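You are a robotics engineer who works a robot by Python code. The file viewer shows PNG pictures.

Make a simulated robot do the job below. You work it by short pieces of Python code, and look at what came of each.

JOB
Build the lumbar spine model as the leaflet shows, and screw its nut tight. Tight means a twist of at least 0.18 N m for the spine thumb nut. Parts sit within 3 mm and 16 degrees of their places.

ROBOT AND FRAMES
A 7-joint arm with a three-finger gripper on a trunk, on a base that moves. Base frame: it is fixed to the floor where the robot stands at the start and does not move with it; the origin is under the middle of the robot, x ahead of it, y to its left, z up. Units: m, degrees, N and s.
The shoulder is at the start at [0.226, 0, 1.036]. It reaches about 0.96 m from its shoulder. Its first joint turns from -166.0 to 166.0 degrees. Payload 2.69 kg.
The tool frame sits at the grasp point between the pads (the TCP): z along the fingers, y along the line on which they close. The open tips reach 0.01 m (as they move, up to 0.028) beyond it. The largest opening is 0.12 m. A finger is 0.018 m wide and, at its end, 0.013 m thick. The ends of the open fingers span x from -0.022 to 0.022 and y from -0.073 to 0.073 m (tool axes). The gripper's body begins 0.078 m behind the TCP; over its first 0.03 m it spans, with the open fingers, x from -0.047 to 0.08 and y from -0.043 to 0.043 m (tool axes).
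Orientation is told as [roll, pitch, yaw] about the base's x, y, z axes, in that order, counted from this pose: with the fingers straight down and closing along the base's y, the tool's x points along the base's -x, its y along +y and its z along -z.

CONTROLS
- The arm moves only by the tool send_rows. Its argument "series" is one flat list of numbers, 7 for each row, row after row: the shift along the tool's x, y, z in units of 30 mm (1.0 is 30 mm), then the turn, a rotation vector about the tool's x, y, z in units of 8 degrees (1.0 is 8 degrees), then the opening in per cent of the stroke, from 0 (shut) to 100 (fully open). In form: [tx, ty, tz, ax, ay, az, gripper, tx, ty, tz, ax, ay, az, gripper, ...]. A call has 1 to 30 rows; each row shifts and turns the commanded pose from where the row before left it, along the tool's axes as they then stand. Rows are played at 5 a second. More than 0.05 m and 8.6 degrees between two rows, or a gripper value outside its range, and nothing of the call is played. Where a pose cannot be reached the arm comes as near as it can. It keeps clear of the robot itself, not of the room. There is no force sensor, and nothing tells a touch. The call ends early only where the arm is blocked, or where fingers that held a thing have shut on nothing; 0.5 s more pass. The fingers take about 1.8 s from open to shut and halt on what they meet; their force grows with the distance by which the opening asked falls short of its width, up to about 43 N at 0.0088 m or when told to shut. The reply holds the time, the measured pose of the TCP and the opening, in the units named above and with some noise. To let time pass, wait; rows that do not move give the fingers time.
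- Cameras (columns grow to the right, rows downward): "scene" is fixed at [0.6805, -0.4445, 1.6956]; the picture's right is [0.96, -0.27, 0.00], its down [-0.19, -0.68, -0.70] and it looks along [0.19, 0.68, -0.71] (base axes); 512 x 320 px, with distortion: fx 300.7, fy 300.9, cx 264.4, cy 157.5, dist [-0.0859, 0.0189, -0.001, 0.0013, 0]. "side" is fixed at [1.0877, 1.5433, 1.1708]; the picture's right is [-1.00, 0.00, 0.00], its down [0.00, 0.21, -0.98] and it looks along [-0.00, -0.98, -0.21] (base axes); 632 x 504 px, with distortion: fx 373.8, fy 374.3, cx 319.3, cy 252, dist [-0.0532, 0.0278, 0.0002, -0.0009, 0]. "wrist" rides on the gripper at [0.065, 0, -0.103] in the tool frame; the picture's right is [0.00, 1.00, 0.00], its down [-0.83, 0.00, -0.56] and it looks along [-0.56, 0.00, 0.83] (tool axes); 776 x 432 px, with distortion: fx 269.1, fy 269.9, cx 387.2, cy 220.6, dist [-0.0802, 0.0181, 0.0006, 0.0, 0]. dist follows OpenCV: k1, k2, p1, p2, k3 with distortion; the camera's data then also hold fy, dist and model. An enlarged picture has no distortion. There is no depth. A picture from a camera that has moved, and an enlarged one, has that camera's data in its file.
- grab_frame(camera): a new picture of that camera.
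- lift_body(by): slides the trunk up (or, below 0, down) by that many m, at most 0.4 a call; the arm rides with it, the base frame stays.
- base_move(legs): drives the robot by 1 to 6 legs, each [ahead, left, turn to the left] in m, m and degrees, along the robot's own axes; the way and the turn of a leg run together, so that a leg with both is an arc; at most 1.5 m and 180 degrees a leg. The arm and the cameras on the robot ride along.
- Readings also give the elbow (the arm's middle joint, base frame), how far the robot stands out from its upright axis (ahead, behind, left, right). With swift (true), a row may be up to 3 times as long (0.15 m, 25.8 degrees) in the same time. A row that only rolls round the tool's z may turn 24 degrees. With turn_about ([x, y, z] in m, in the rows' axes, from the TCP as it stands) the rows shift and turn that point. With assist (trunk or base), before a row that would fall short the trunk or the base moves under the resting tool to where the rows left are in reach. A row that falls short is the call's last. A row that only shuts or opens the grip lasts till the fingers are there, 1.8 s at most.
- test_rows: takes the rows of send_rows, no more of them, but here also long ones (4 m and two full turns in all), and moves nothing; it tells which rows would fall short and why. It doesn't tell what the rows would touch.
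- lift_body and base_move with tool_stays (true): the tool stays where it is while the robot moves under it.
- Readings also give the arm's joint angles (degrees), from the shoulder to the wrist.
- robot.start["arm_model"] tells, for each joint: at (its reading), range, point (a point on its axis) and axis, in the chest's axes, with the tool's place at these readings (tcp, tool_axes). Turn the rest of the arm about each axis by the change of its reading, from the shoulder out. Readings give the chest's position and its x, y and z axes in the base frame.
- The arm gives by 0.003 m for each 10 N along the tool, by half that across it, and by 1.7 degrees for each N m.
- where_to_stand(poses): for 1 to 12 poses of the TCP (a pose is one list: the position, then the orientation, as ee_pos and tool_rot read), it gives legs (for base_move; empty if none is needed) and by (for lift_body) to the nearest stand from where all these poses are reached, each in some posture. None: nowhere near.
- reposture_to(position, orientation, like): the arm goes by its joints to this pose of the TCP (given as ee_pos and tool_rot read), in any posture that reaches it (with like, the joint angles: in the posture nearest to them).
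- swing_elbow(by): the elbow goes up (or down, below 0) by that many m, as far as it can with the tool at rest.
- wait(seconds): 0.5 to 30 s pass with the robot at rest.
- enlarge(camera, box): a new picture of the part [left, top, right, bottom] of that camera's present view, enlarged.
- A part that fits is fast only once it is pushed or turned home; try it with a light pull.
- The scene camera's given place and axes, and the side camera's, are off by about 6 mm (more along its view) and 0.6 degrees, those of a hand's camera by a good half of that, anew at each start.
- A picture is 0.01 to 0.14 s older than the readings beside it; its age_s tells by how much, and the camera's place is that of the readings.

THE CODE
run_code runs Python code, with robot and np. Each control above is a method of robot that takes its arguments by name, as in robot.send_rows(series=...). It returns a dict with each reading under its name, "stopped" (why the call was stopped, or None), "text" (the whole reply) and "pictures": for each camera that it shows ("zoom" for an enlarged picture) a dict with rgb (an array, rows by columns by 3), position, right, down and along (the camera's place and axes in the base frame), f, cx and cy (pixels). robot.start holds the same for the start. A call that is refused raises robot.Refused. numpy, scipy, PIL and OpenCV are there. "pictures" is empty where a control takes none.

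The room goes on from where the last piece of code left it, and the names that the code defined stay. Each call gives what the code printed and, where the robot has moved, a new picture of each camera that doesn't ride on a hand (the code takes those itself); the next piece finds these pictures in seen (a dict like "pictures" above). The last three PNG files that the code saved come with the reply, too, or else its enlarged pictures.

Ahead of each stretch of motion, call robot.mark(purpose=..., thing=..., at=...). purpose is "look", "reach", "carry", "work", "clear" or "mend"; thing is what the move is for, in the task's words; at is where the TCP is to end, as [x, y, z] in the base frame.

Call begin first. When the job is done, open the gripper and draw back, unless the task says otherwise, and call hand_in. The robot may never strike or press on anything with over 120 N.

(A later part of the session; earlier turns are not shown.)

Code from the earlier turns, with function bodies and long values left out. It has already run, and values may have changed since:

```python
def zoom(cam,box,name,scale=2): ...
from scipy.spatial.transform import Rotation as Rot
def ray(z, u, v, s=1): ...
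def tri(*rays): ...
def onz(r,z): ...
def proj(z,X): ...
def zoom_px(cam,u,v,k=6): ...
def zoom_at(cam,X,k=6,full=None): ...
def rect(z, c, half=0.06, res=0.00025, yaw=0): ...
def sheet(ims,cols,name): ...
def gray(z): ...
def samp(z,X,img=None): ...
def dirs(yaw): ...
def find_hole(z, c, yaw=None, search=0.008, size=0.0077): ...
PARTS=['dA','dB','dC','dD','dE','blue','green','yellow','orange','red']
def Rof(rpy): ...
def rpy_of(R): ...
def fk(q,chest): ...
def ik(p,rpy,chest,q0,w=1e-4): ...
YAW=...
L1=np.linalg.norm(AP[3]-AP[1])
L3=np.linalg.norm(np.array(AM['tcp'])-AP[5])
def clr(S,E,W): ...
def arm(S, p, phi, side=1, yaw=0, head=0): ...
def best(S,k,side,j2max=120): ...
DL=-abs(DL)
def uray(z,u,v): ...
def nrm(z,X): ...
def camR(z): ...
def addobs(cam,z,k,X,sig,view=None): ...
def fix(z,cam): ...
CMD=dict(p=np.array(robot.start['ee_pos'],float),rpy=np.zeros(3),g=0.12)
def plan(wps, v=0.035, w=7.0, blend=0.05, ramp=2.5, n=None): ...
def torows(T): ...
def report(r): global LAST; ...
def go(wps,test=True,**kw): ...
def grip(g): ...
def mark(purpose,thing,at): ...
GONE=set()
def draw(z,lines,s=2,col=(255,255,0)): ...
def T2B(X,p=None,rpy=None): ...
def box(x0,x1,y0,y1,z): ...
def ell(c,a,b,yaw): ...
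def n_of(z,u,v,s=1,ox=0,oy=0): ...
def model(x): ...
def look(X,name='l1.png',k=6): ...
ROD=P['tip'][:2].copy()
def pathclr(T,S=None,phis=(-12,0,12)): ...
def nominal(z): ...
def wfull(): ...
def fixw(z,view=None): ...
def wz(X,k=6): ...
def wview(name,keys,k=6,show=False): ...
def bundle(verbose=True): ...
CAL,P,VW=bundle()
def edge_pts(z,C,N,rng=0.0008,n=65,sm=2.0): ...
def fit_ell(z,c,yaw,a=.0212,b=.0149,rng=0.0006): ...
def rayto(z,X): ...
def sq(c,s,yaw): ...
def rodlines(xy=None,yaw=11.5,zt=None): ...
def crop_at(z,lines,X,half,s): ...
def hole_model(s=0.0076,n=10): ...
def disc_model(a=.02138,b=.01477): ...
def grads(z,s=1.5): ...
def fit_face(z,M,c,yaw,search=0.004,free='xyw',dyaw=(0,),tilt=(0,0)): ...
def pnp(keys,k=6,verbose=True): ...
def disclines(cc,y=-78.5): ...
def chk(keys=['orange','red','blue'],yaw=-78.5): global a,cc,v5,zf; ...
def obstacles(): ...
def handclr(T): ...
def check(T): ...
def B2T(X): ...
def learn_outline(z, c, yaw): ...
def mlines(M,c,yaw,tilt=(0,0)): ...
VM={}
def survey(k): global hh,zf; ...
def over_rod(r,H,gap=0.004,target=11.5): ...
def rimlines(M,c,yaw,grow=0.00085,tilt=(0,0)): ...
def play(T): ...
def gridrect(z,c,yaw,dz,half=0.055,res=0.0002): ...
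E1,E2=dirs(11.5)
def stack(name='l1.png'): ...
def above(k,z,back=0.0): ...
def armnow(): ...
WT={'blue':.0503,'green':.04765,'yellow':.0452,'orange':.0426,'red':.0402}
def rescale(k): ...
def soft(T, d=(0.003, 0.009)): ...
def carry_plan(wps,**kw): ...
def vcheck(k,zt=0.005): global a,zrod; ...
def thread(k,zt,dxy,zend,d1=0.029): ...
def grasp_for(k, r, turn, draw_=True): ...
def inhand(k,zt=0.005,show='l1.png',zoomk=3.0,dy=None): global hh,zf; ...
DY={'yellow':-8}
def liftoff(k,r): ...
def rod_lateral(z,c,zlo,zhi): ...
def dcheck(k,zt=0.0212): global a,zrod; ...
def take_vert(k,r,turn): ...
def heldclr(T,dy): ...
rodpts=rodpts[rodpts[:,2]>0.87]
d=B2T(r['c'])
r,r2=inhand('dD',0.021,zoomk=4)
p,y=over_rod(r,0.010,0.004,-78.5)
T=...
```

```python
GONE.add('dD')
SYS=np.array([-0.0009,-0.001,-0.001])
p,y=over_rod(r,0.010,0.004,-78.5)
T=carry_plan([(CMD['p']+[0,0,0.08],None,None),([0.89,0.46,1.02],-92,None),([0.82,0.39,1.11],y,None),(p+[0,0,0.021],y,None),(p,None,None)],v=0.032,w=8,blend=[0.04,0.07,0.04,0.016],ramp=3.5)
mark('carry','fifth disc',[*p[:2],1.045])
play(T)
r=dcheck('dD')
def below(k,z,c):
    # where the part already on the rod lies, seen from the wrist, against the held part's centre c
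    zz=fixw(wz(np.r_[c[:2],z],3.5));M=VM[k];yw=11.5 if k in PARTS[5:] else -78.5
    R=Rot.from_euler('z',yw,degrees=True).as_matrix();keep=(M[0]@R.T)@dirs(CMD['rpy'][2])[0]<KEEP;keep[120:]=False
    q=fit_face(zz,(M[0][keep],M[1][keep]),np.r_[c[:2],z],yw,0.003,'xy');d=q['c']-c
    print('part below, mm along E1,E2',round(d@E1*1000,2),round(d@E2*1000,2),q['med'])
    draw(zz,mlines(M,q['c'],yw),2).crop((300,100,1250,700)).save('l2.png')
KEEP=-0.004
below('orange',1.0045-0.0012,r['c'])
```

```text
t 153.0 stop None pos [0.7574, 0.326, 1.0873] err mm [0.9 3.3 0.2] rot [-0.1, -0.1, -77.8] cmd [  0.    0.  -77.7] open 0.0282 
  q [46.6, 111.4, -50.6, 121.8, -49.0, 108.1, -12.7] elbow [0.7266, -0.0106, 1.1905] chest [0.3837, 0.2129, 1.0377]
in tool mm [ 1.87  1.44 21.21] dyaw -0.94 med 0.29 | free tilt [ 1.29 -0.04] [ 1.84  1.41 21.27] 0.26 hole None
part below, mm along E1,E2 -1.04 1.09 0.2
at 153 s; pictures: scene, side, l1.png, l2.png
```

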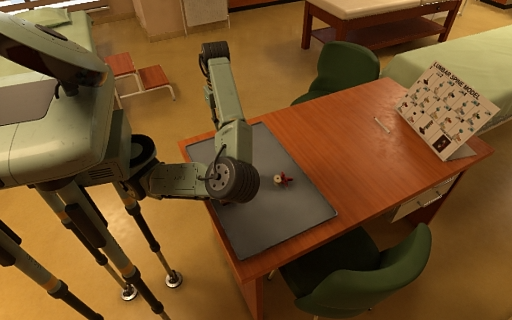

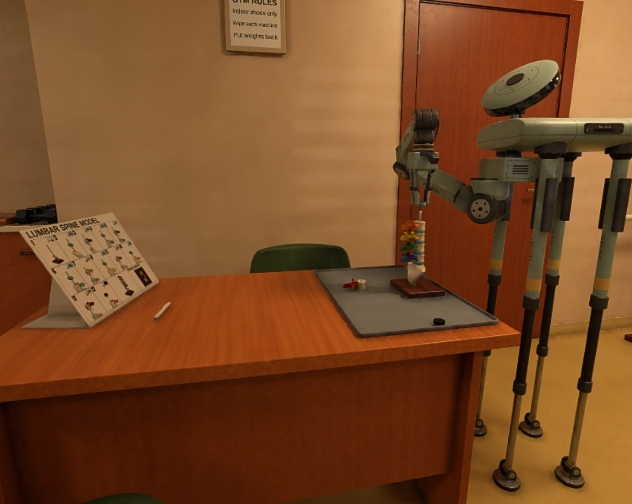

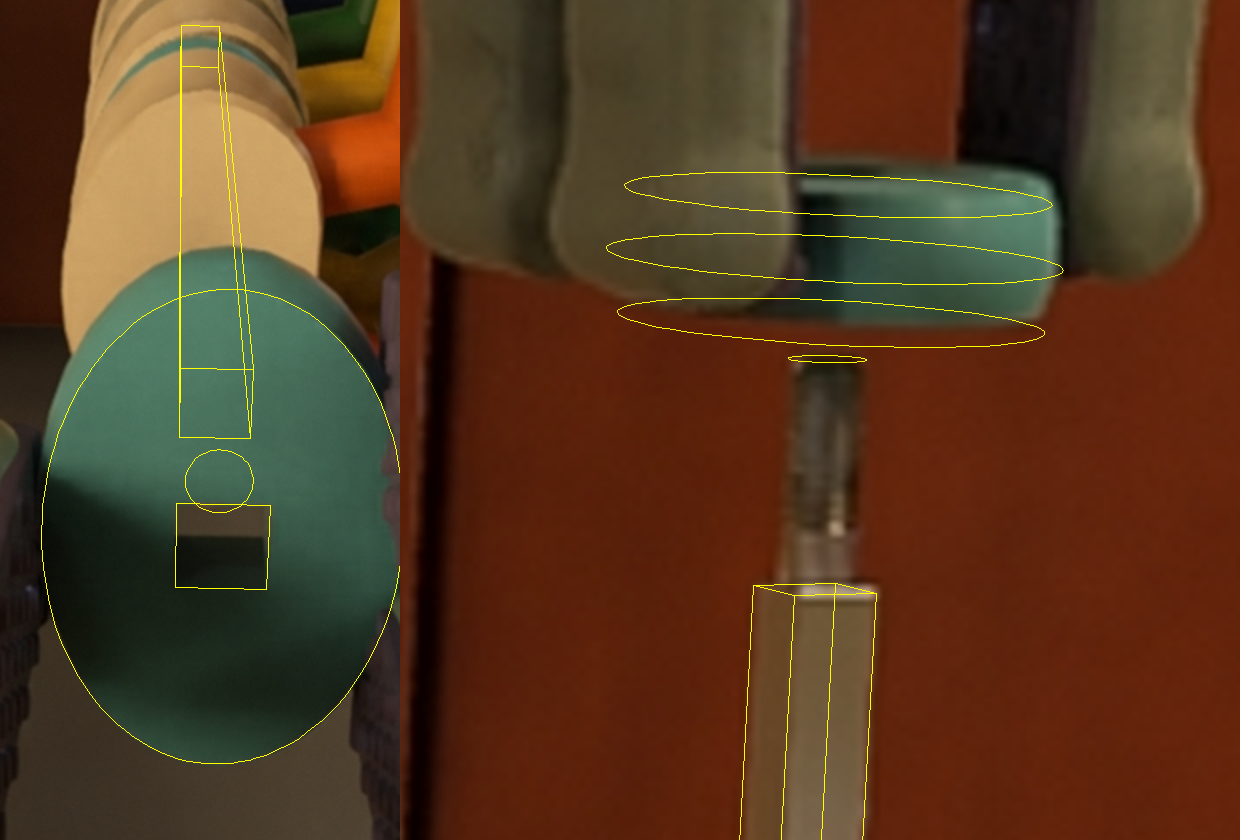

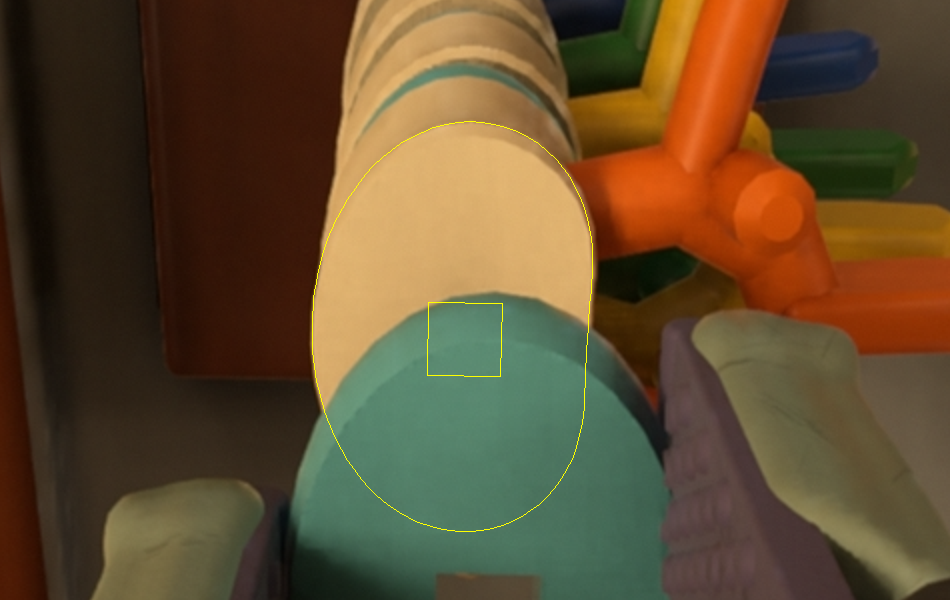

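```python
if thread('dD',0.0212,-0.00065*E1-0.0004*E2,1.044,0.029):
    mark('clear','fifth disc',CMD['p'])
    grip(0.042);stack('l2.png')
    YAW['red']=-3.5
    T=plan([(CMD['p']+[0,0,0.062],None,None),([0.85,0.31,1.10],-50,0.052),(above('red',1.0),-15,0.053),(above('red',0.88),5,None),(above('red',0.835,-0.0015),None,None)],blend=[0.02,0.04,0.06,0.02],w=8,ramp=2.5)
    check(T)
```

```text
t 154.7 stop None pos [0.7559, 0.3239, 1.0581] err mm [-0.1  1.7  0. ] rot [-0.1, 0.0, -77.8] cmd [  0.    0.  -77.7] open 0.0282 
  q [47.4, 109.1, -52.9, 125.7, -51.4, 105.8, -12.1] elbow [0.7324, -0.0185, 1.1743] chest [0.3837, 0.2129, 1.0377]
in tool mm [ 1.86  1.45 21.22] dyaw -0.88 med 0.3 | free tilt [1.75 0.  ] [ 1.85  1.4  21.26] 0.27 hole None
free True
t 155.7 stop None pos [0.7554, 0.3241, 1.0462] err mm [-0.6  1.9  2.2] rot [-0.1, -0.1, -77.8] cmd [  0.    0.  -77.7] open 0.0282 
  q [47.6, 108.1, -54.3, 127.4, -52.7, 104.6, -11.8] elbow [0.732, -0.0187, 1.1688] chest [0.3837, 0.2129, 1.0377]
t 156.5 stop None pos [0.7554, 0.3241, 1.0462] err mm [-0.6  1.9  2.2] rot [-0.1, -0.1, -77.8] cmd [  0.    0.  -77.7] open 0.0423 
  q [47.6, 108.1, -54.3, 127.4, -52.7, 104.6, -11.8] elbow [0.732, -0.0187, 1.1688] chest [0.3837, 0.2129, 1.0377]
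17 every row is in reach 
arm [162, 178, 189, 190, 190, 190, 190, 189, 188, 180, 165, 148, 129, 111, 98, 90, 87] 
hand [14, 17, 27, 25, 37, 57, 61, 63, 79, 86, 79, 58, 39, 40, 43, 43, 43]
at 157 s; pictures: scene, side, l1.png, l2.png
```

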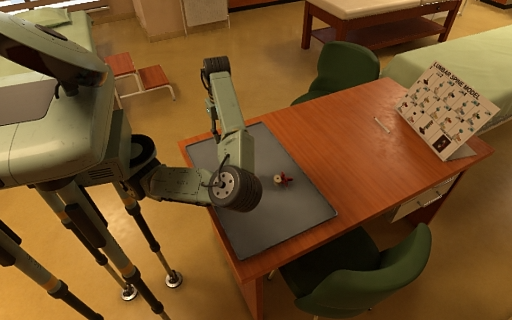

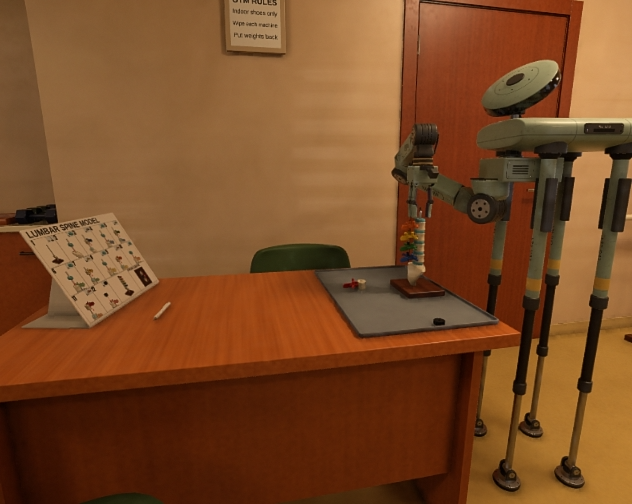

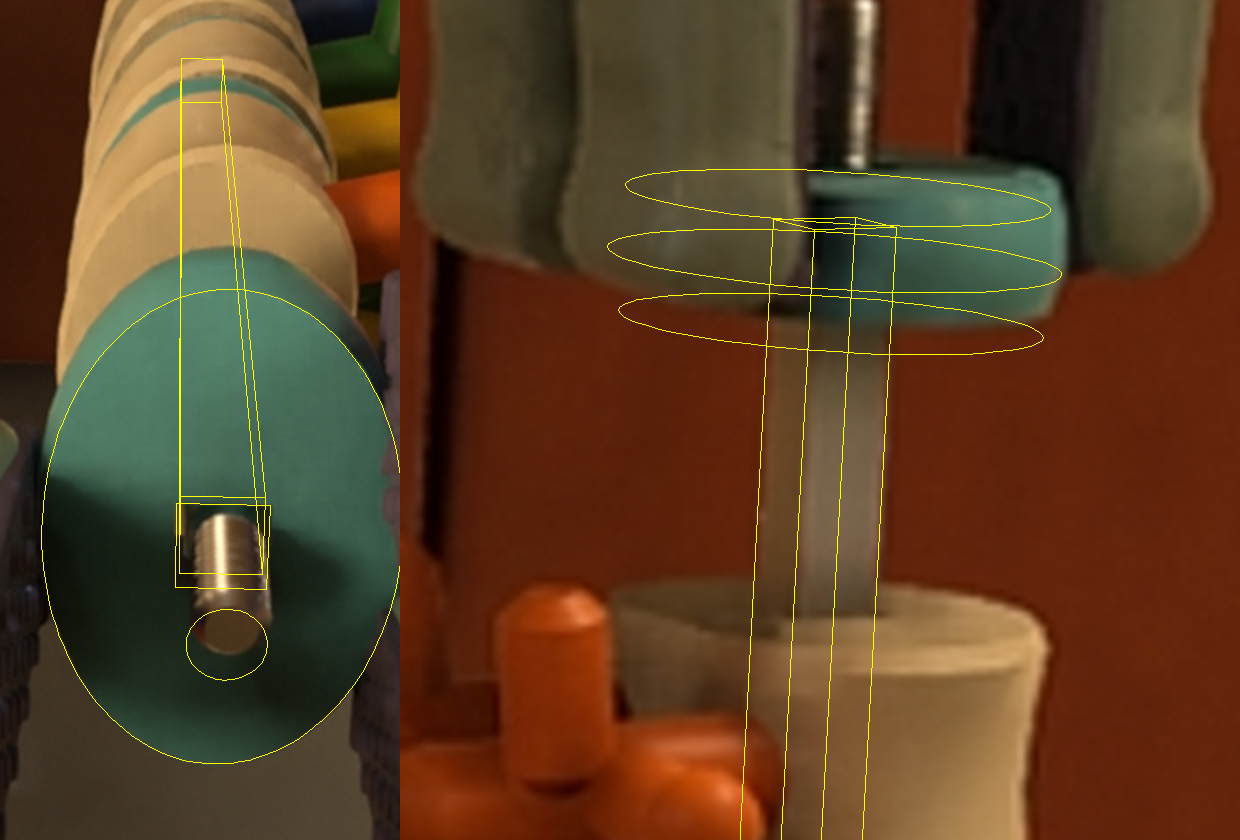

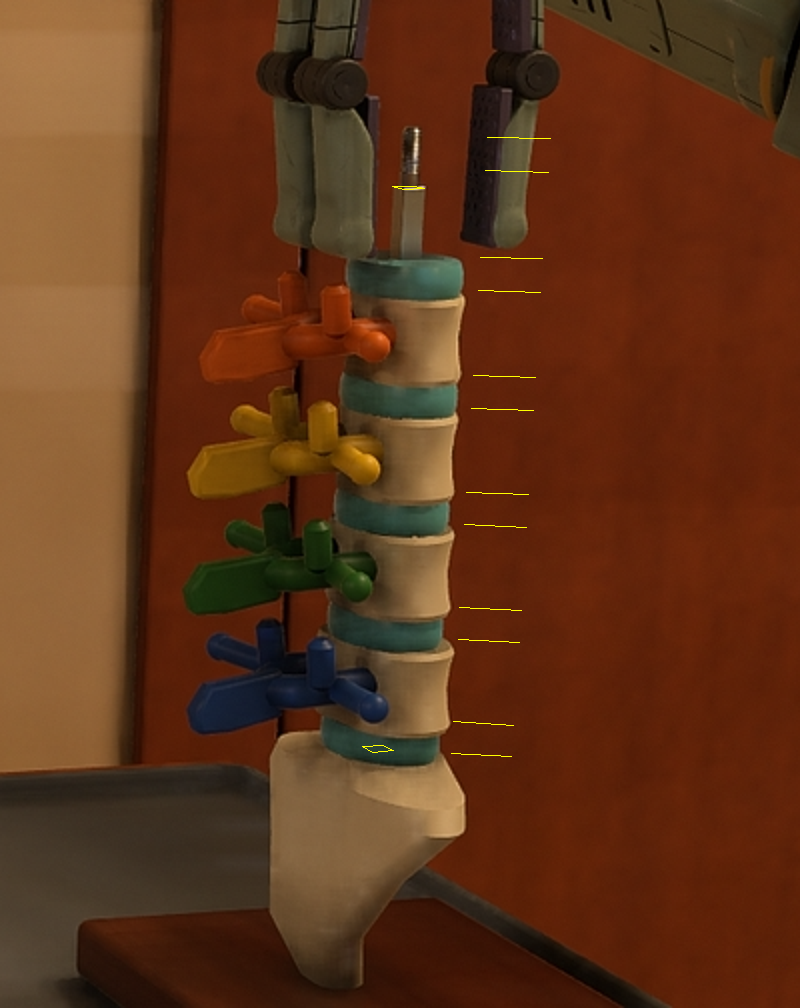

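```python
mark('reach','red vertebra L1',above('red',0.796))
play(T);armnow()
DY['red']=-8.5
r,r2=inhand('red',CMD['p'][2]-P['red'][2],show='l2.png')
sheet([grasp_for('red',r,t)[2] for t in(7,10,13)],3,'l1.png')
```

```text
t 160.3 stop None pos [0.9424, 0.295, 0.8336] err mm [-2.4  0.6 -1.4] rot [-0.1, 0.5, 4.8] cmd [0. 0. 5.] open 0.052 
  q [44.6, 93.5, -87.8, 110.5, -85.7, 91.2, -119.2] elbow [0.7639, -0.0177, 1.0614] chest [0.3837, 0.2129, 1.0379]
forearm axis: level distance to rod 0.18 at z 1.068 | elbow 0.342 1.061
in tool mm [-0.48  0.48 43.46] dyaw -8.84 med 0.09 | free tilt [0.52 0.13] [-0.48  0.48 43.43] 0.08 hole [7.6252 7.6793]
turn 7 hole at tool x 1.2 opening 0.0411
turn 10 hole at tool x 1.6 opening 0.041
turn 13 hole at tool x 2.05 opening 0.0408
at 160 s; pictures: scene, side, l2.png, l1.png
```

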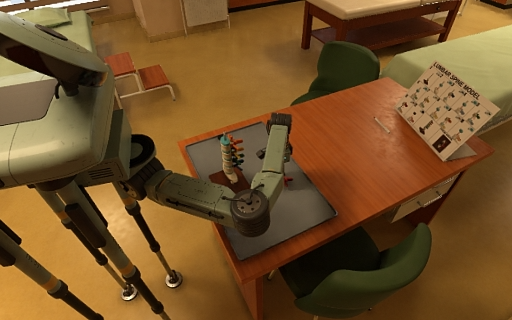

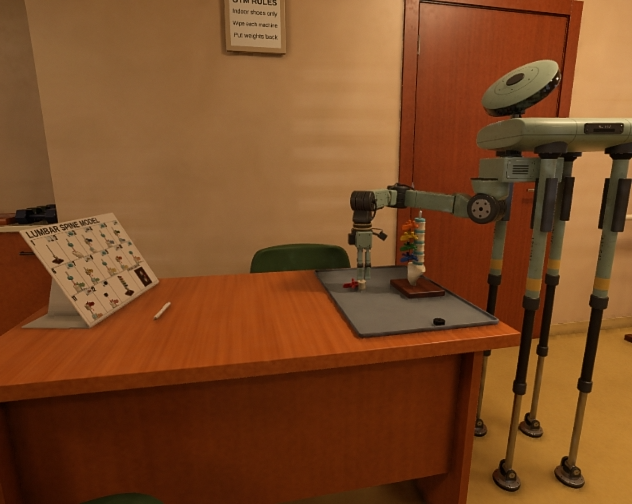

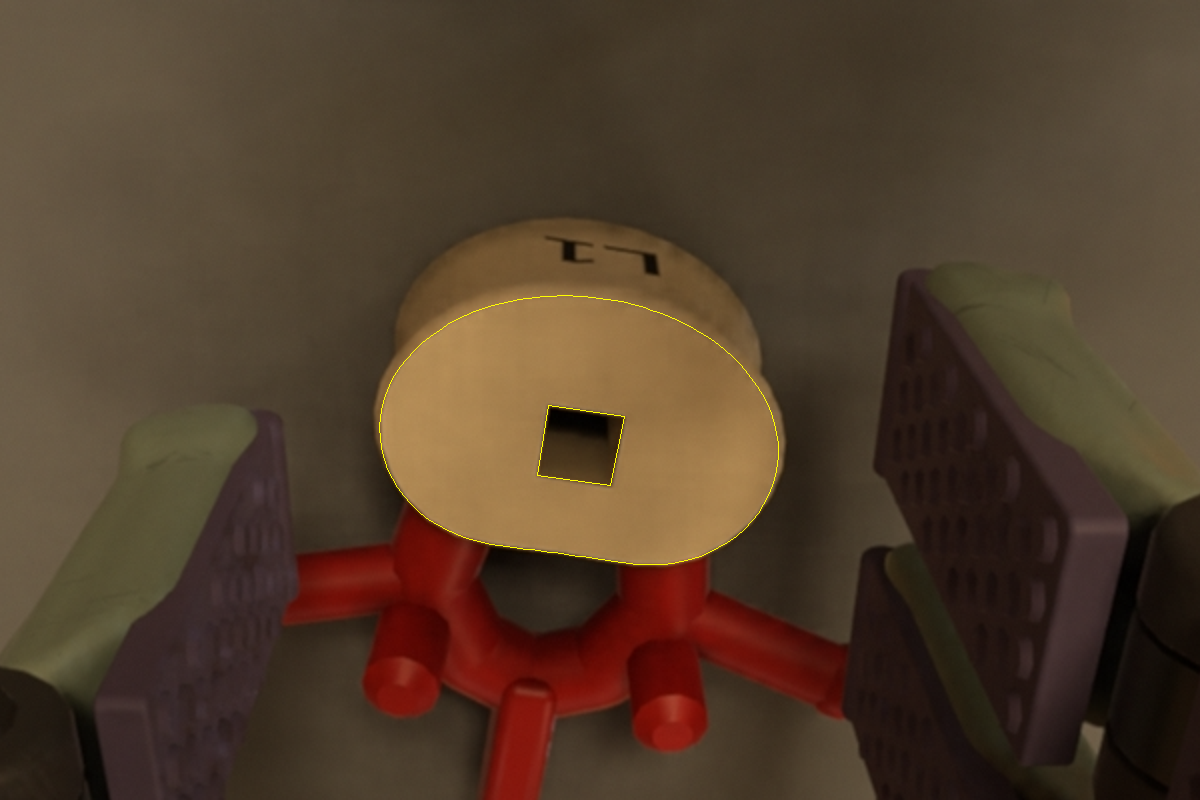

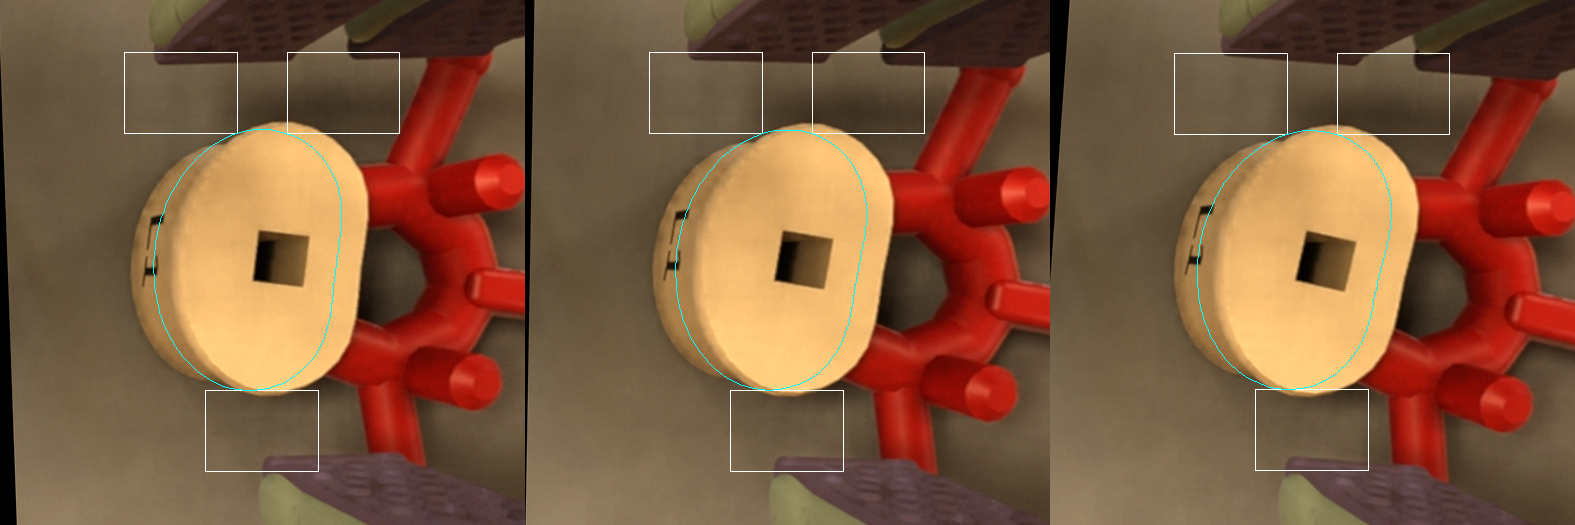

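```python
def take_vert(k,r,turn,gain):
    c,y,_=grasp_for(k,r,turn,False);d=c-CMD['p']
    p=np.r_[CMD['p'][:2]+gain*d[:2],c[2]+0.0045]
    go([(p+[0,0,0.018],y,None),(p,None,None)],v=0.014,blend=0.004)
    DY[k]=-turn
    r,r2=inhand(k,0.005,show=None)
    c,y,_=grasp_for(k,r,CMD['rpy'][2]-r['yaw'],False);d=B2T(c);print('left over',d*1000)
    assert abs(d[:2]).max()<0.003 and abs(r2['tilt']).max()<2
    g=WT[k]-0.011
    if abs(d[0])>0.0007:
        p=T2B([0.75*d[0],0.5*d[1],0.5*(d[2]-0.005)])
        play(np.array([np.r_[p,CMD['rpy'],CMD['g']-0.003],np.r_[p,CMD['rpy'],g],np.r_[p,CMD['rpy'],g]]))
    else: play(np.tile(np.r_[CMD['p'],CMD['rpy'],g],(2,1)))
    r,r2=inhand(k,0.005);DY[k]=r['yaw']-CMD['rpy'][2]
    grasp_for(k,r,-DY[k],False)
    return r
r=take_vert('red',r,8.5,0.45)
```

```text
turn 8.5 hole at tool x 1.45 opening 0.041
t 162.1 stop None pos [0.9443, 0.2956, 0.7958] err mm [-1.4  1.  -0.2] rot [-0.2, 0.3, 4.8] cmd [0.  0.  4.7] open 0.052 
  q [44.3, 91.1, -91.5, 110.4, -89.3, 88.5, -119.1] elbow [0.7647, -0.015, 1.0454] chest [0.3837, 0.2129, 1.0379]
in tool mm [ 0.92 -0.71  7.25] dyaw -9.0 med 0.14 | free tilt [0.18 0.17] [ 0.93 -0.72  7.2 ] 0.12 hole [7.4995 7.5634]
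turn 9.0 hole at tool x 1.5 opening 0.041
left over [-0.5837 -1.0679  7.2538]
t 163.3 stop None pos [0.9442, 0.2956, 0.7958] err mm [-1.5  1.  -0.2] rot [-0.3, 0.4, 4.7] cmd [0.  0.  4.7] open 0.0405 
  q [44.4, 91.1, -91.5, 110.4, -89.3, 88.5, -119.1] elbow [0.7647, -0.015, 1.0454] chest [0.3837, 0.2129, 1.0379]
in tool mm [0.15 0.22 7.37] dyaw -10.58 med 0.18 | free tilt [0.04 0.68] [0.28 0.2  7.08] 0.17 hole [7.4986 7.5685]
turn 10.58 hole at tool x 1.7 opening 0.0409
at 163 s; pictures: scene, side, l1.png
```

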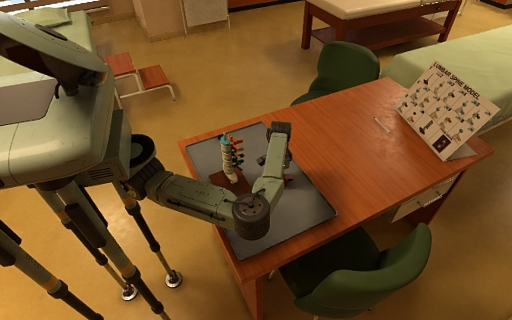

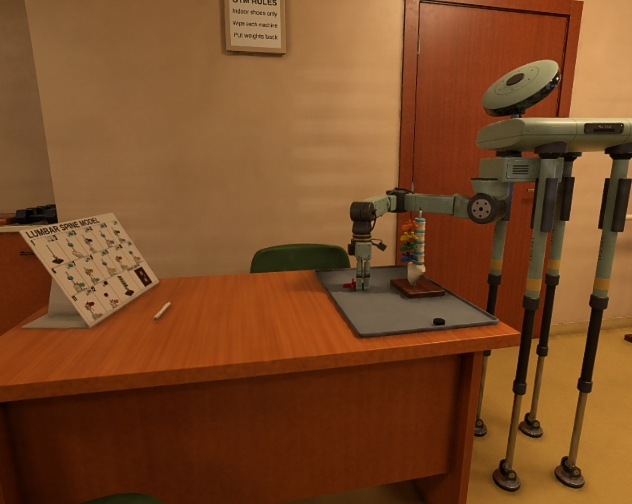

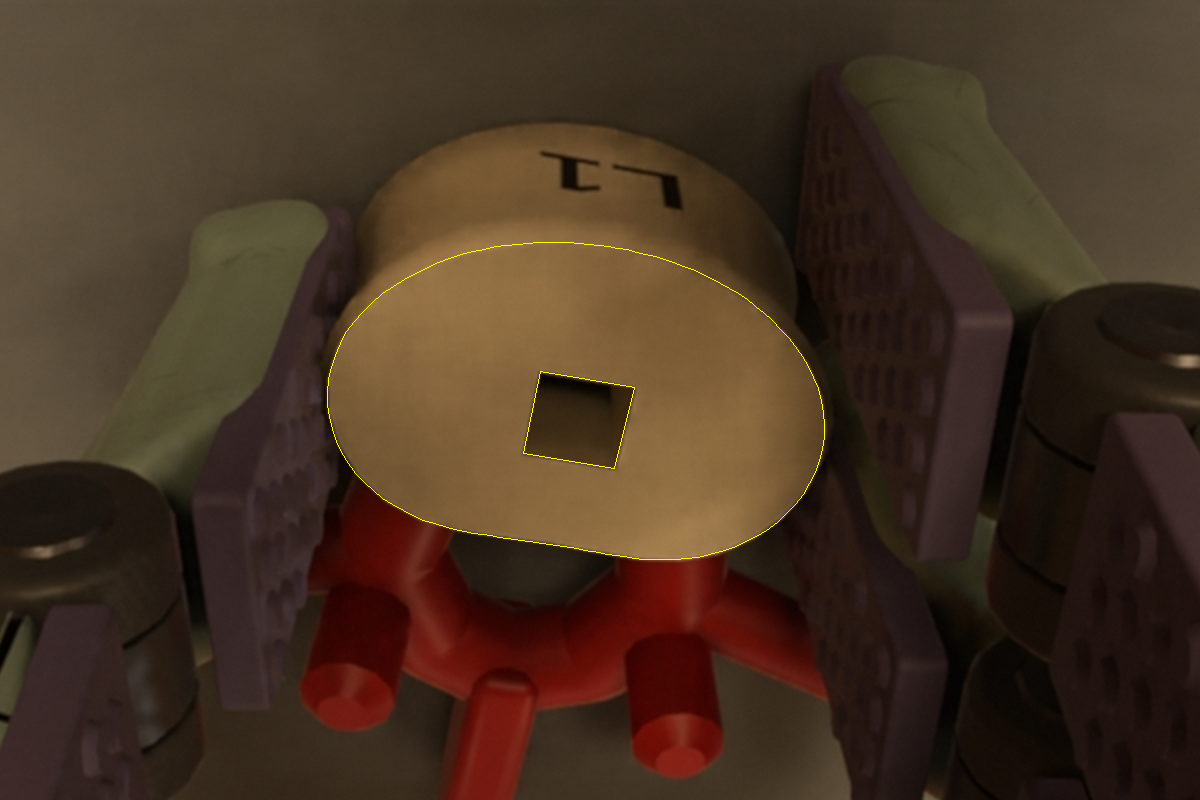

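```python
mark('carry','red vertebra L1',[*ROD,1.048])
r=liftoff('red',r);GONE.add('red')
SYS=np.array([-0.0012,-0.0014,-0.001])
p,y=over_rod(r,0.026);print(p,y)
T=plan([(CMD['p']+[0,0,0.19],12,None),([0.875,0.305,1.118],y,None),(p+[0,0,0.021],y,None),(p,None,None)],v=0.03,w=8,blend=[0.06,0.05,0.016],ramp=3.5)
check(T);heldclr(T,DY['red']);assert min(handclr(T)[:-2])>15
play(T)
r=vcheck('red',0.0073)
KEEP=-0.003
below('dD',1.0145-0.0015,r['c'])
```

```text
t 164.4 stop None pos [0.9455, 0.2964, 0.8088] err mm [-0.2  1.8  0.8] rot [-0.1, 0.3, 4.7] cmd [0.  0.  4.7] open 0.0405 
  q [44.4, 91.9, -90.4, 110.2, -88.1, 89.3, -119.3] elbow [0.7669, -0.0188, 1.0489] chest [0.3837, 0.2129, 1.0379]
in tool mm [0.09 0.23 7.48] dyaw -10.54 med 0.21 | free tilt [-0.09  0.84] [0.27 0.2  7.1 ] 0.17 hole [7.6533 7.7357]
[0.7574 0.3243 1.0894] 22.04
19 every row is in reach 
arm [81, 85, 94, 107, 122, 138, 154, 170, 184, 187, 188, 189, 190, 190, 190, 189, 187, 187, 187] 
hand [44, 44, 45, 47, 48, 57, 71, 86, 78, 70, 71, 80, 75, 54, 36, 30, 29, 20, 15]
held [98, 99, 103, 116, 115, 116, 114, 108, 99, 91, 89, 93, 85, 67, 43, 29, 23, 12, 5]
t 168.5 stop None pos [0.7574, 0.3264, 1.0918] err mm [0.  2.1 2.4] rot [0.1, 0.2, 22.0] cmd [ 0.  0. 22.] open 0.0405 
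  q [49.0, 114.6, -51.6, 121.4, -47.4, 105.4, -115.2] elbow [0.712, -0.0121, 1.205] chest [0.3837, 0.2129, 1.0382]
in tool mm [0.12 0.19 7.47] dyaw -10.67 med 0.21 | free tilt [0.76 0.75] [0.28 0.18 7.12] 0.18 hole [7.655  7.7333]
part below, mm along E1,E2 -3.45 -1.19 0.36
at 169 s; pictures: scene, side, l1.png, l2.png
```

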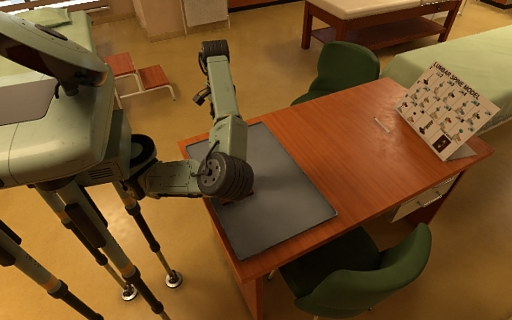

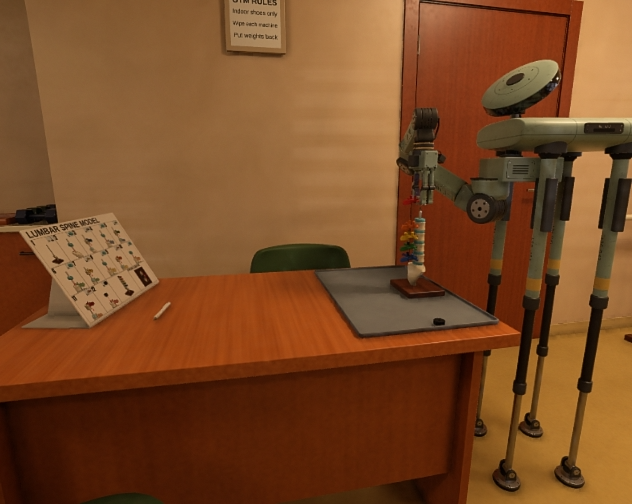

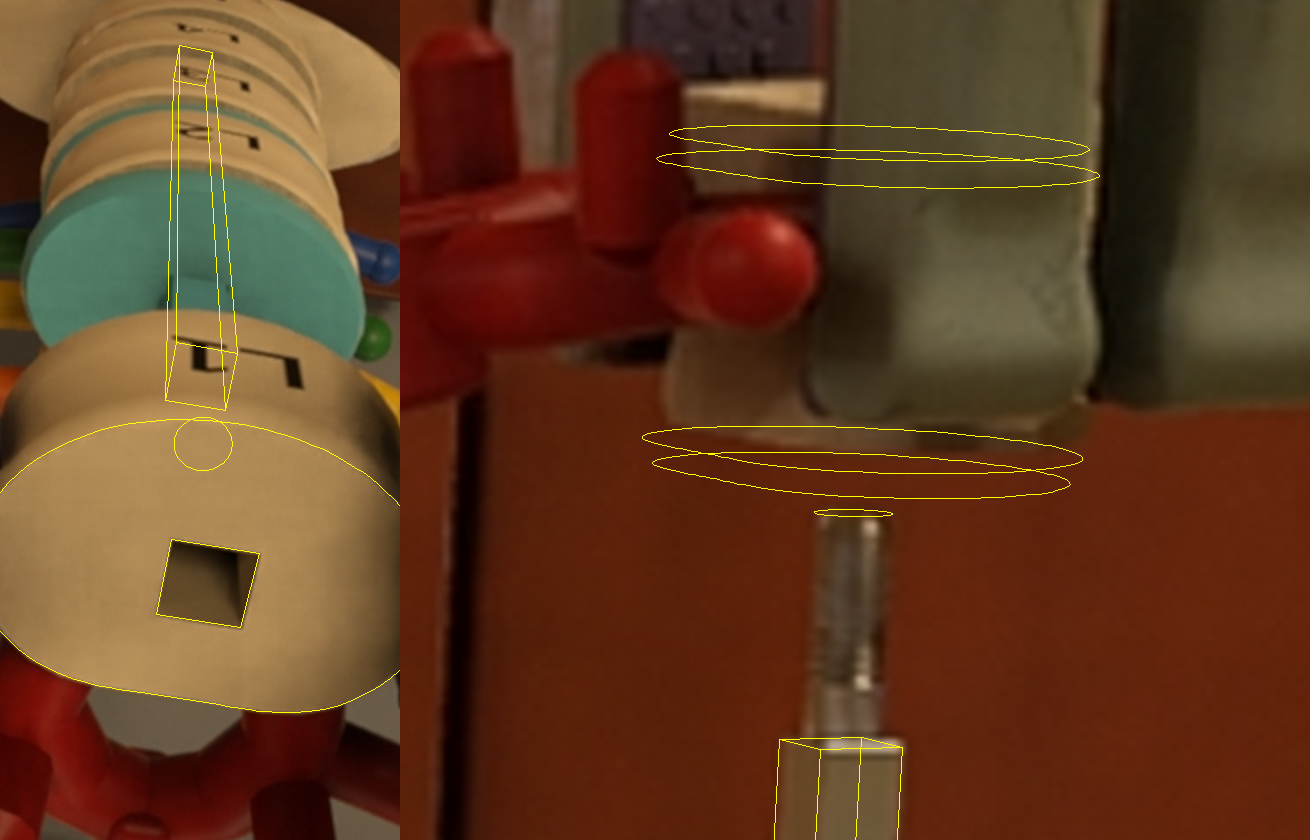

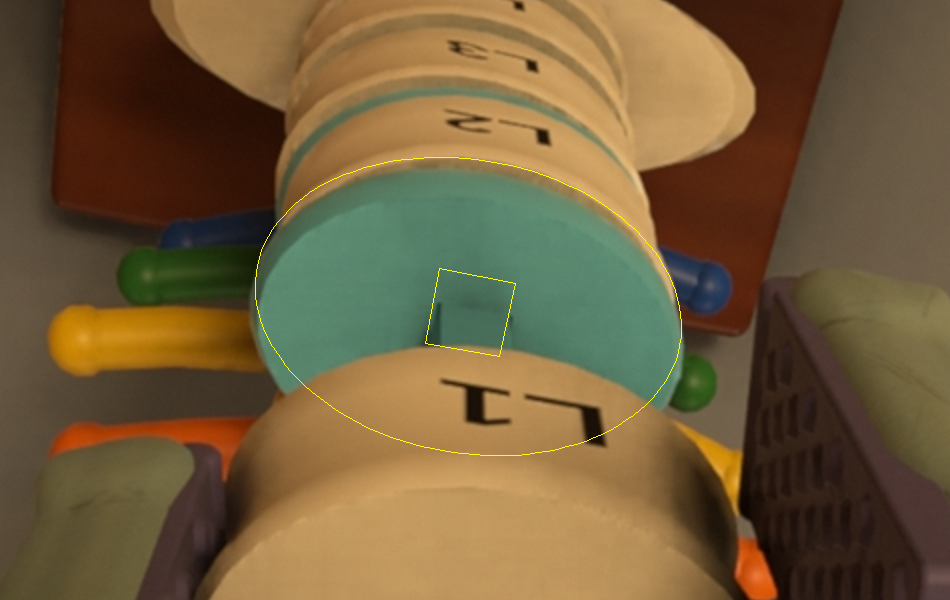

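```python
p=CMD['p']+0.0009*E1-0.0004*E2
go([(p-[0,0,0.003],None,None),(p-[0,0,0.011],None,None)],v=0.004,blend=0.001,ramp=1)
r=vcheck('red',0.0073)
```

```text
t 169.6 stop None pos [0.7595, 0.325, 1.0797] err mm [1.2 0.9 1.3] rot [0.1, 0.1, 22.0] cmd [ 0.  0. 22.] open 0.0405 
  q [49.2, 113.5, -52.5, 122.8, -48.5, 104.6, -115.1] elbow [0.7159, -0.0119, 1.2013] chest [0.3837, 0.2129, 1.0382]
in tool mm [0.12 0.19 7.46] dyaw -10.68 med 0.22 | free tilt [0.86 0.8 ] [0.29 0.18 7.1 ] 0.19 hole [7.6556 7.7361]
at 170 s; pictures: scene, side, l1.png
```

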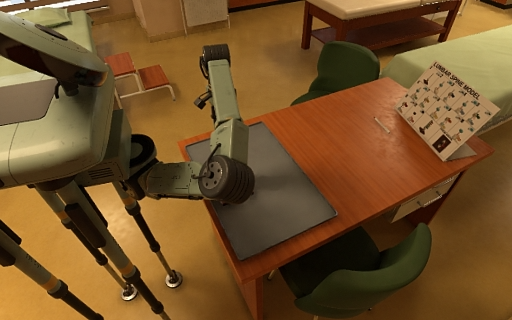

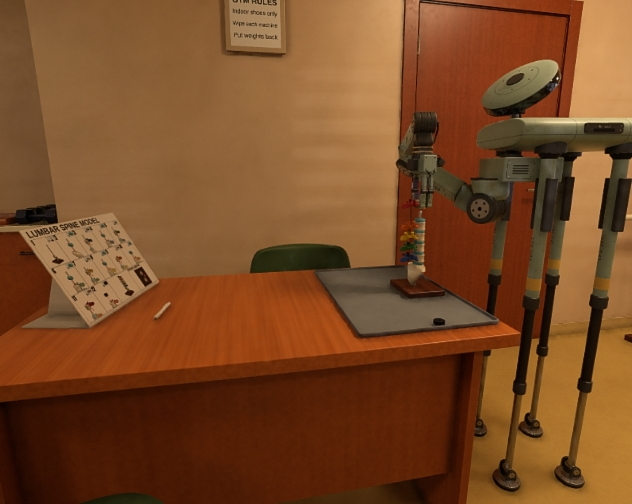

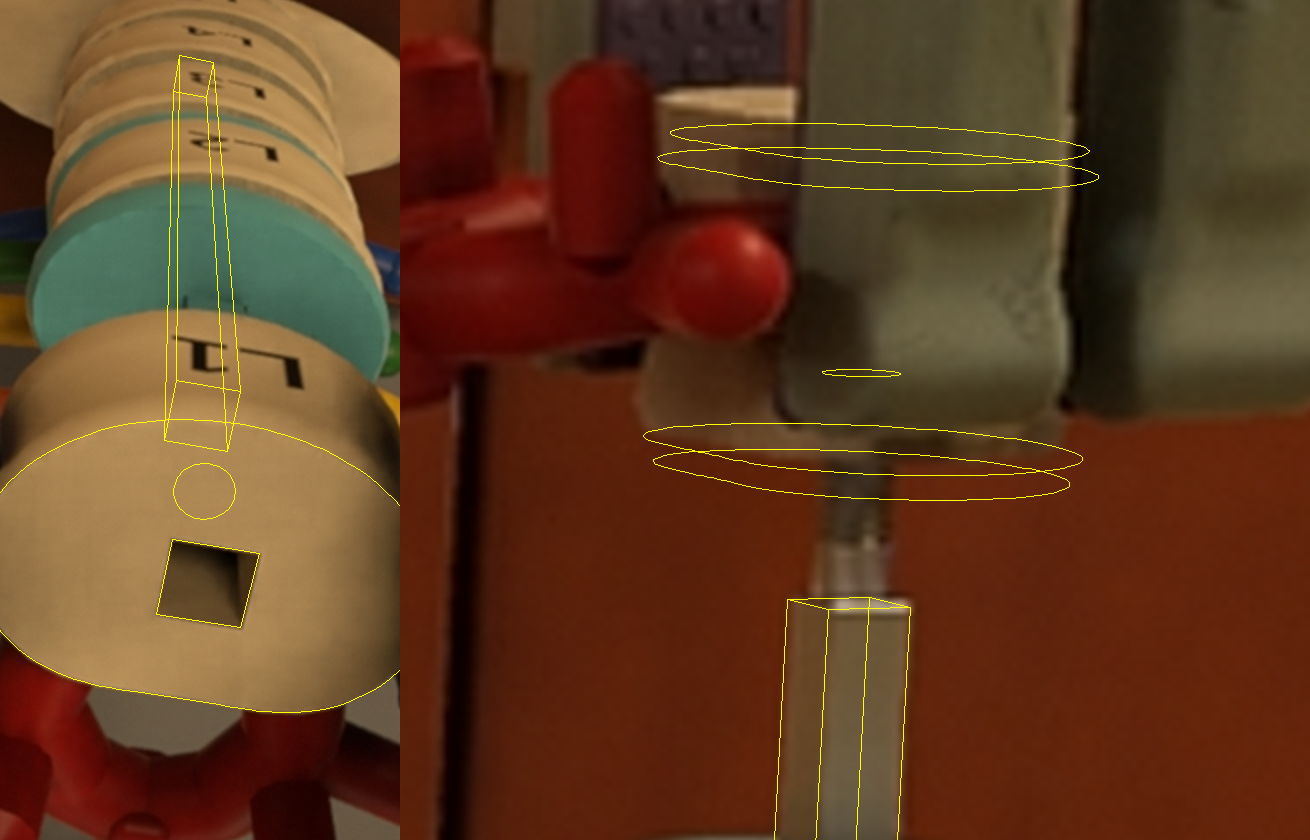

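```python
import inspect
pp=CMD['p']+np.r_[0.00045*E2[:2]-0.0001*E1[:2],0]
mark('carry','red vertebra L1',np.r_[pp[:2],1.047])
ok=thread('red',0.00746, np.r_[0.00045*E2[:2]-0.0001*E1[:2],0], None, d1=0.019)
```

```text
t 170.9 stop None pos [0.7581, 0.3259, 1.0566] err mm [-0.   1.3 -2.8] rot [0.2, 0.2, 22.0] cmd [ 0.  0. 22.] open 0.0405 
  q [49.8, 112.6, -54.5, 125.3, -50.0, 102.4, -114.9] elbow [0.7126, -0.0195, 1.1942] chest [0.3843, 0.2136, 1.0381]
in tool mm [0.12 0.2  7.46] dyaw -10.69 med 0.22 | free tilt [0.23 0.74] [0.25 0.19 7.15] 0.21 hole [7.5958 7.6998]
free True
at 171 s; pictures: scene, side, l1.png
```

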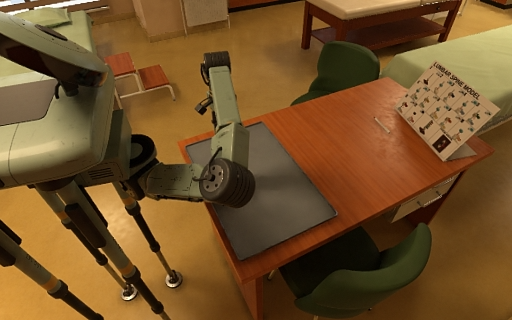

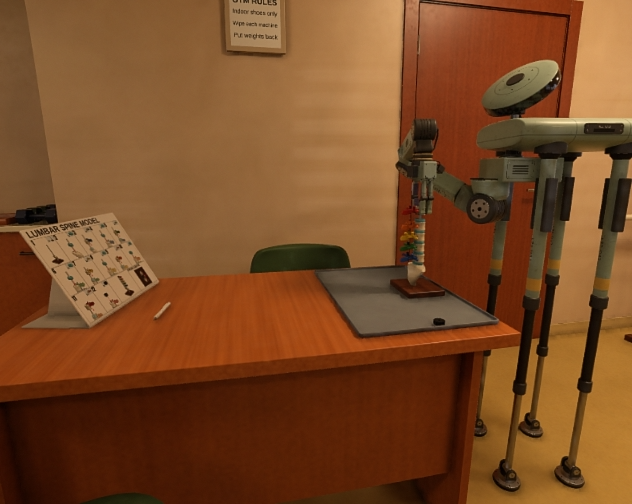

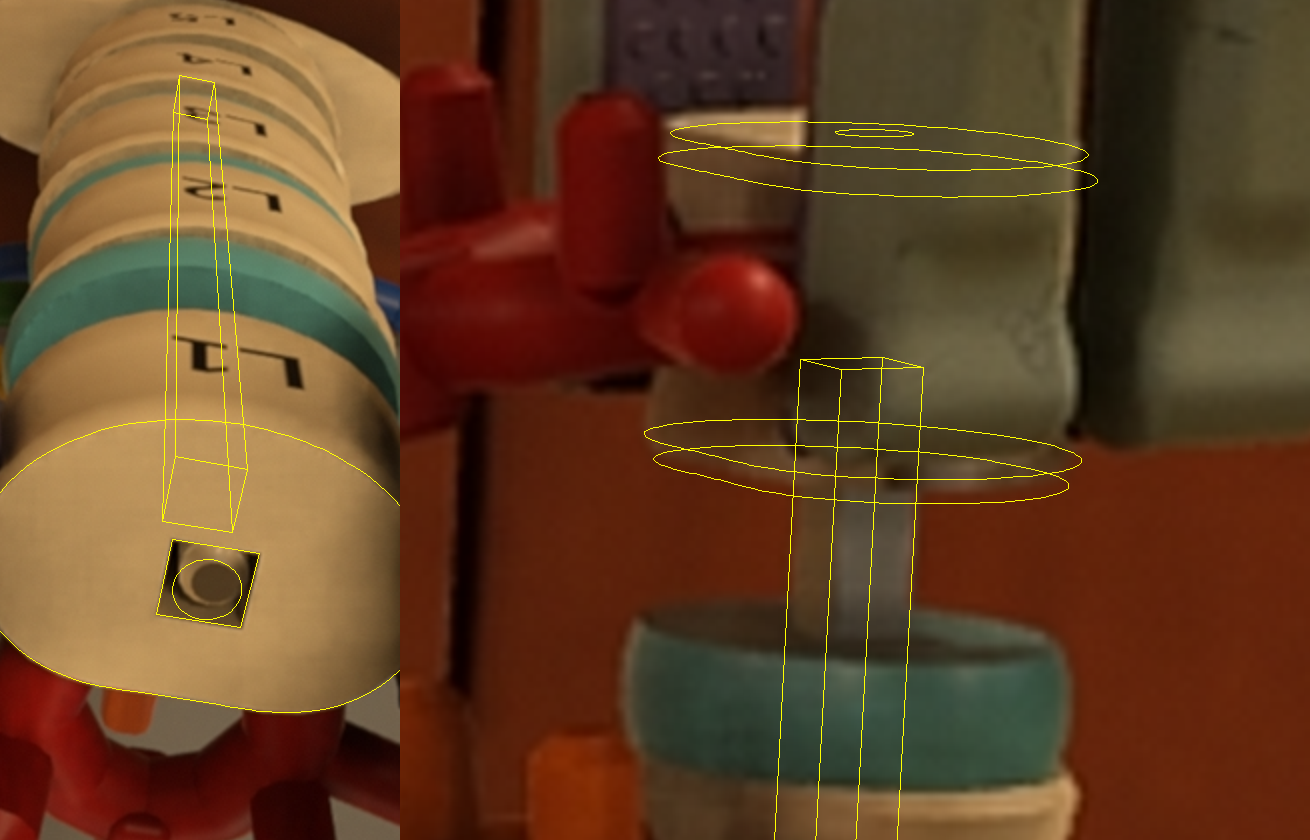

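```python
go([(np.r_[CMD['p'][:2],1.047],None,None)],v=0.006,ramp=1)
r=vcheck('red',0.00746)
```

```text
t 171.8 stop None pos [0.7578, 0.3252, 1.0456] err mm [-0.3  0.6 -1.4] rot [0.1, 0.1, 22.0] cmd [ 0.  0. 22.] open 0.0405 
  q [49.8, 111.8, -55.6, 126.8, -51.2, 101.4, -114.5] elbow [0.7179, -0.0205, 1.1885] chest [0.3844, 0.2136, 1.0381]
in tool mm [-4.78 -0.24  7.01] dyaw -9.53 med 0.39 | free tilt [ 6.32 -4.89] [-5.69 -0.45  8.25] 0.36 hole [8.2217 9.3046]
at 172 s; pictures: scene, side, l1.png
```

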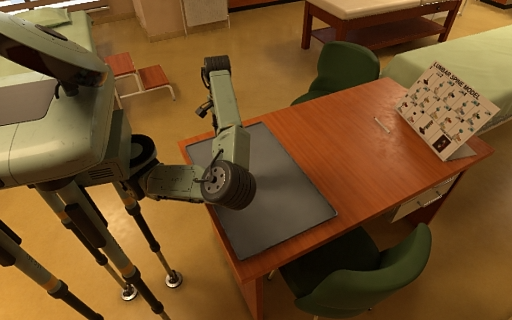

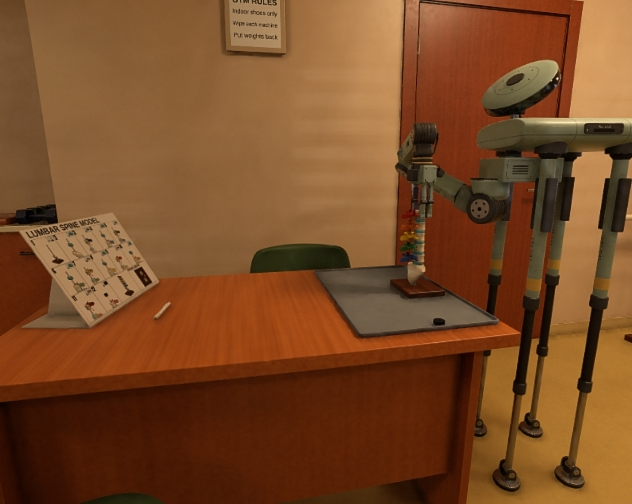

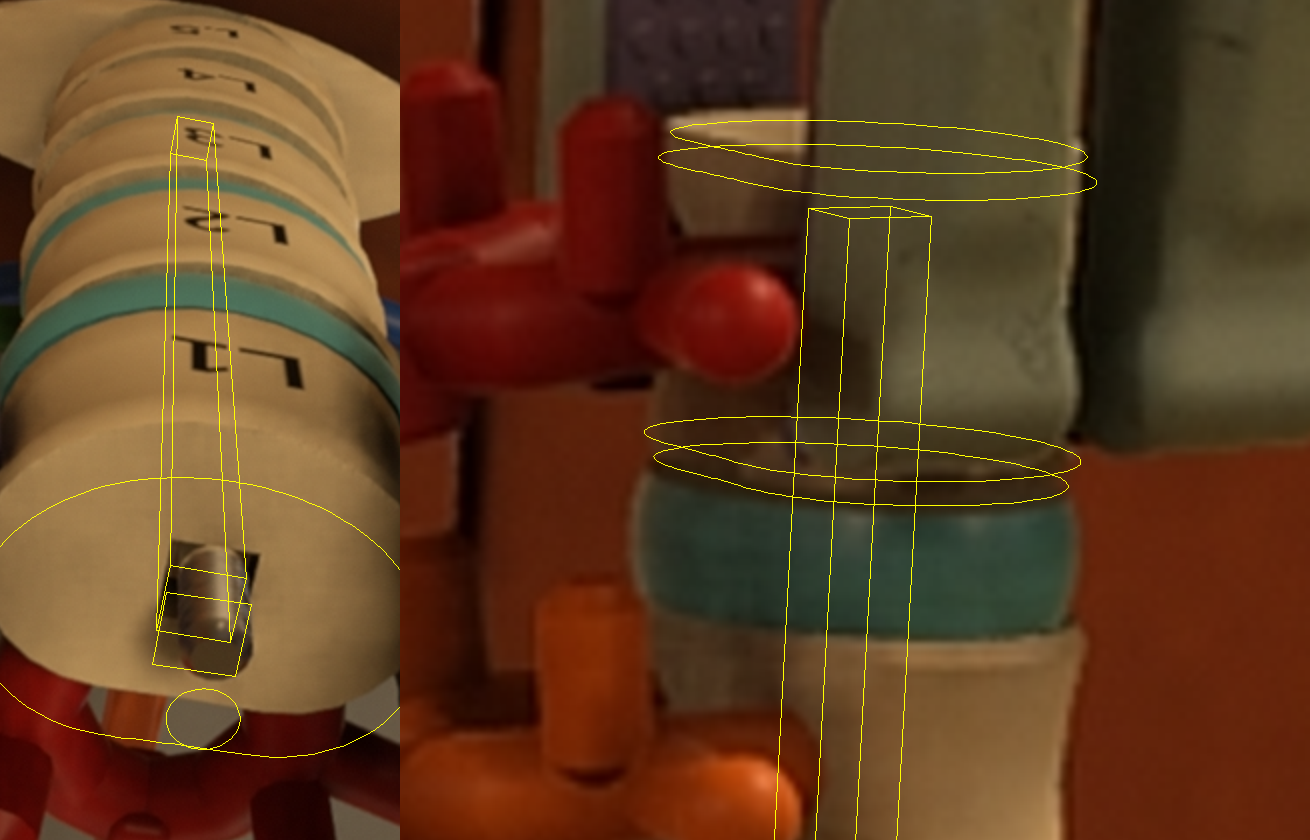

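```python
mark('clear','red vertebra L1',np.r_[CMD['p'][:2],1.112])
grip(0.051)
NV=5
rodpts=obstacles();rodpts=rodpts[rodpts[:,2]>0.87]
ZL1=fixw(wz(T2B([0,0,0.0]),4))
a=fix(zoom_at('side',P['tip']),'side')
A=crop_at(a,rodlines(),P['tip']-[0.0,0,.022],(90,60),7);A.save('l2.png')
print(L1,L3,DL)
```

```text
t 172.6 stop None pos [0.7578, 0.3252, 1.0457] err mm [-0.3  0.6 -1.3] rot [0.1, 0.1, 22.0] cmd [ 0.  0. 22.] open 0.0512 
  q [49.8, 111.8, -55.6, 126.8, -51.2, 101.4, -114.5] elbow [0.7179, -0.0205, 1.1885] chest [0.3844, 0.2136, 1.0381]
0.36173353452507 0.23540002124044088 -0.09774119572669168
at 173 s; pictures: scene, side, l2.png
```

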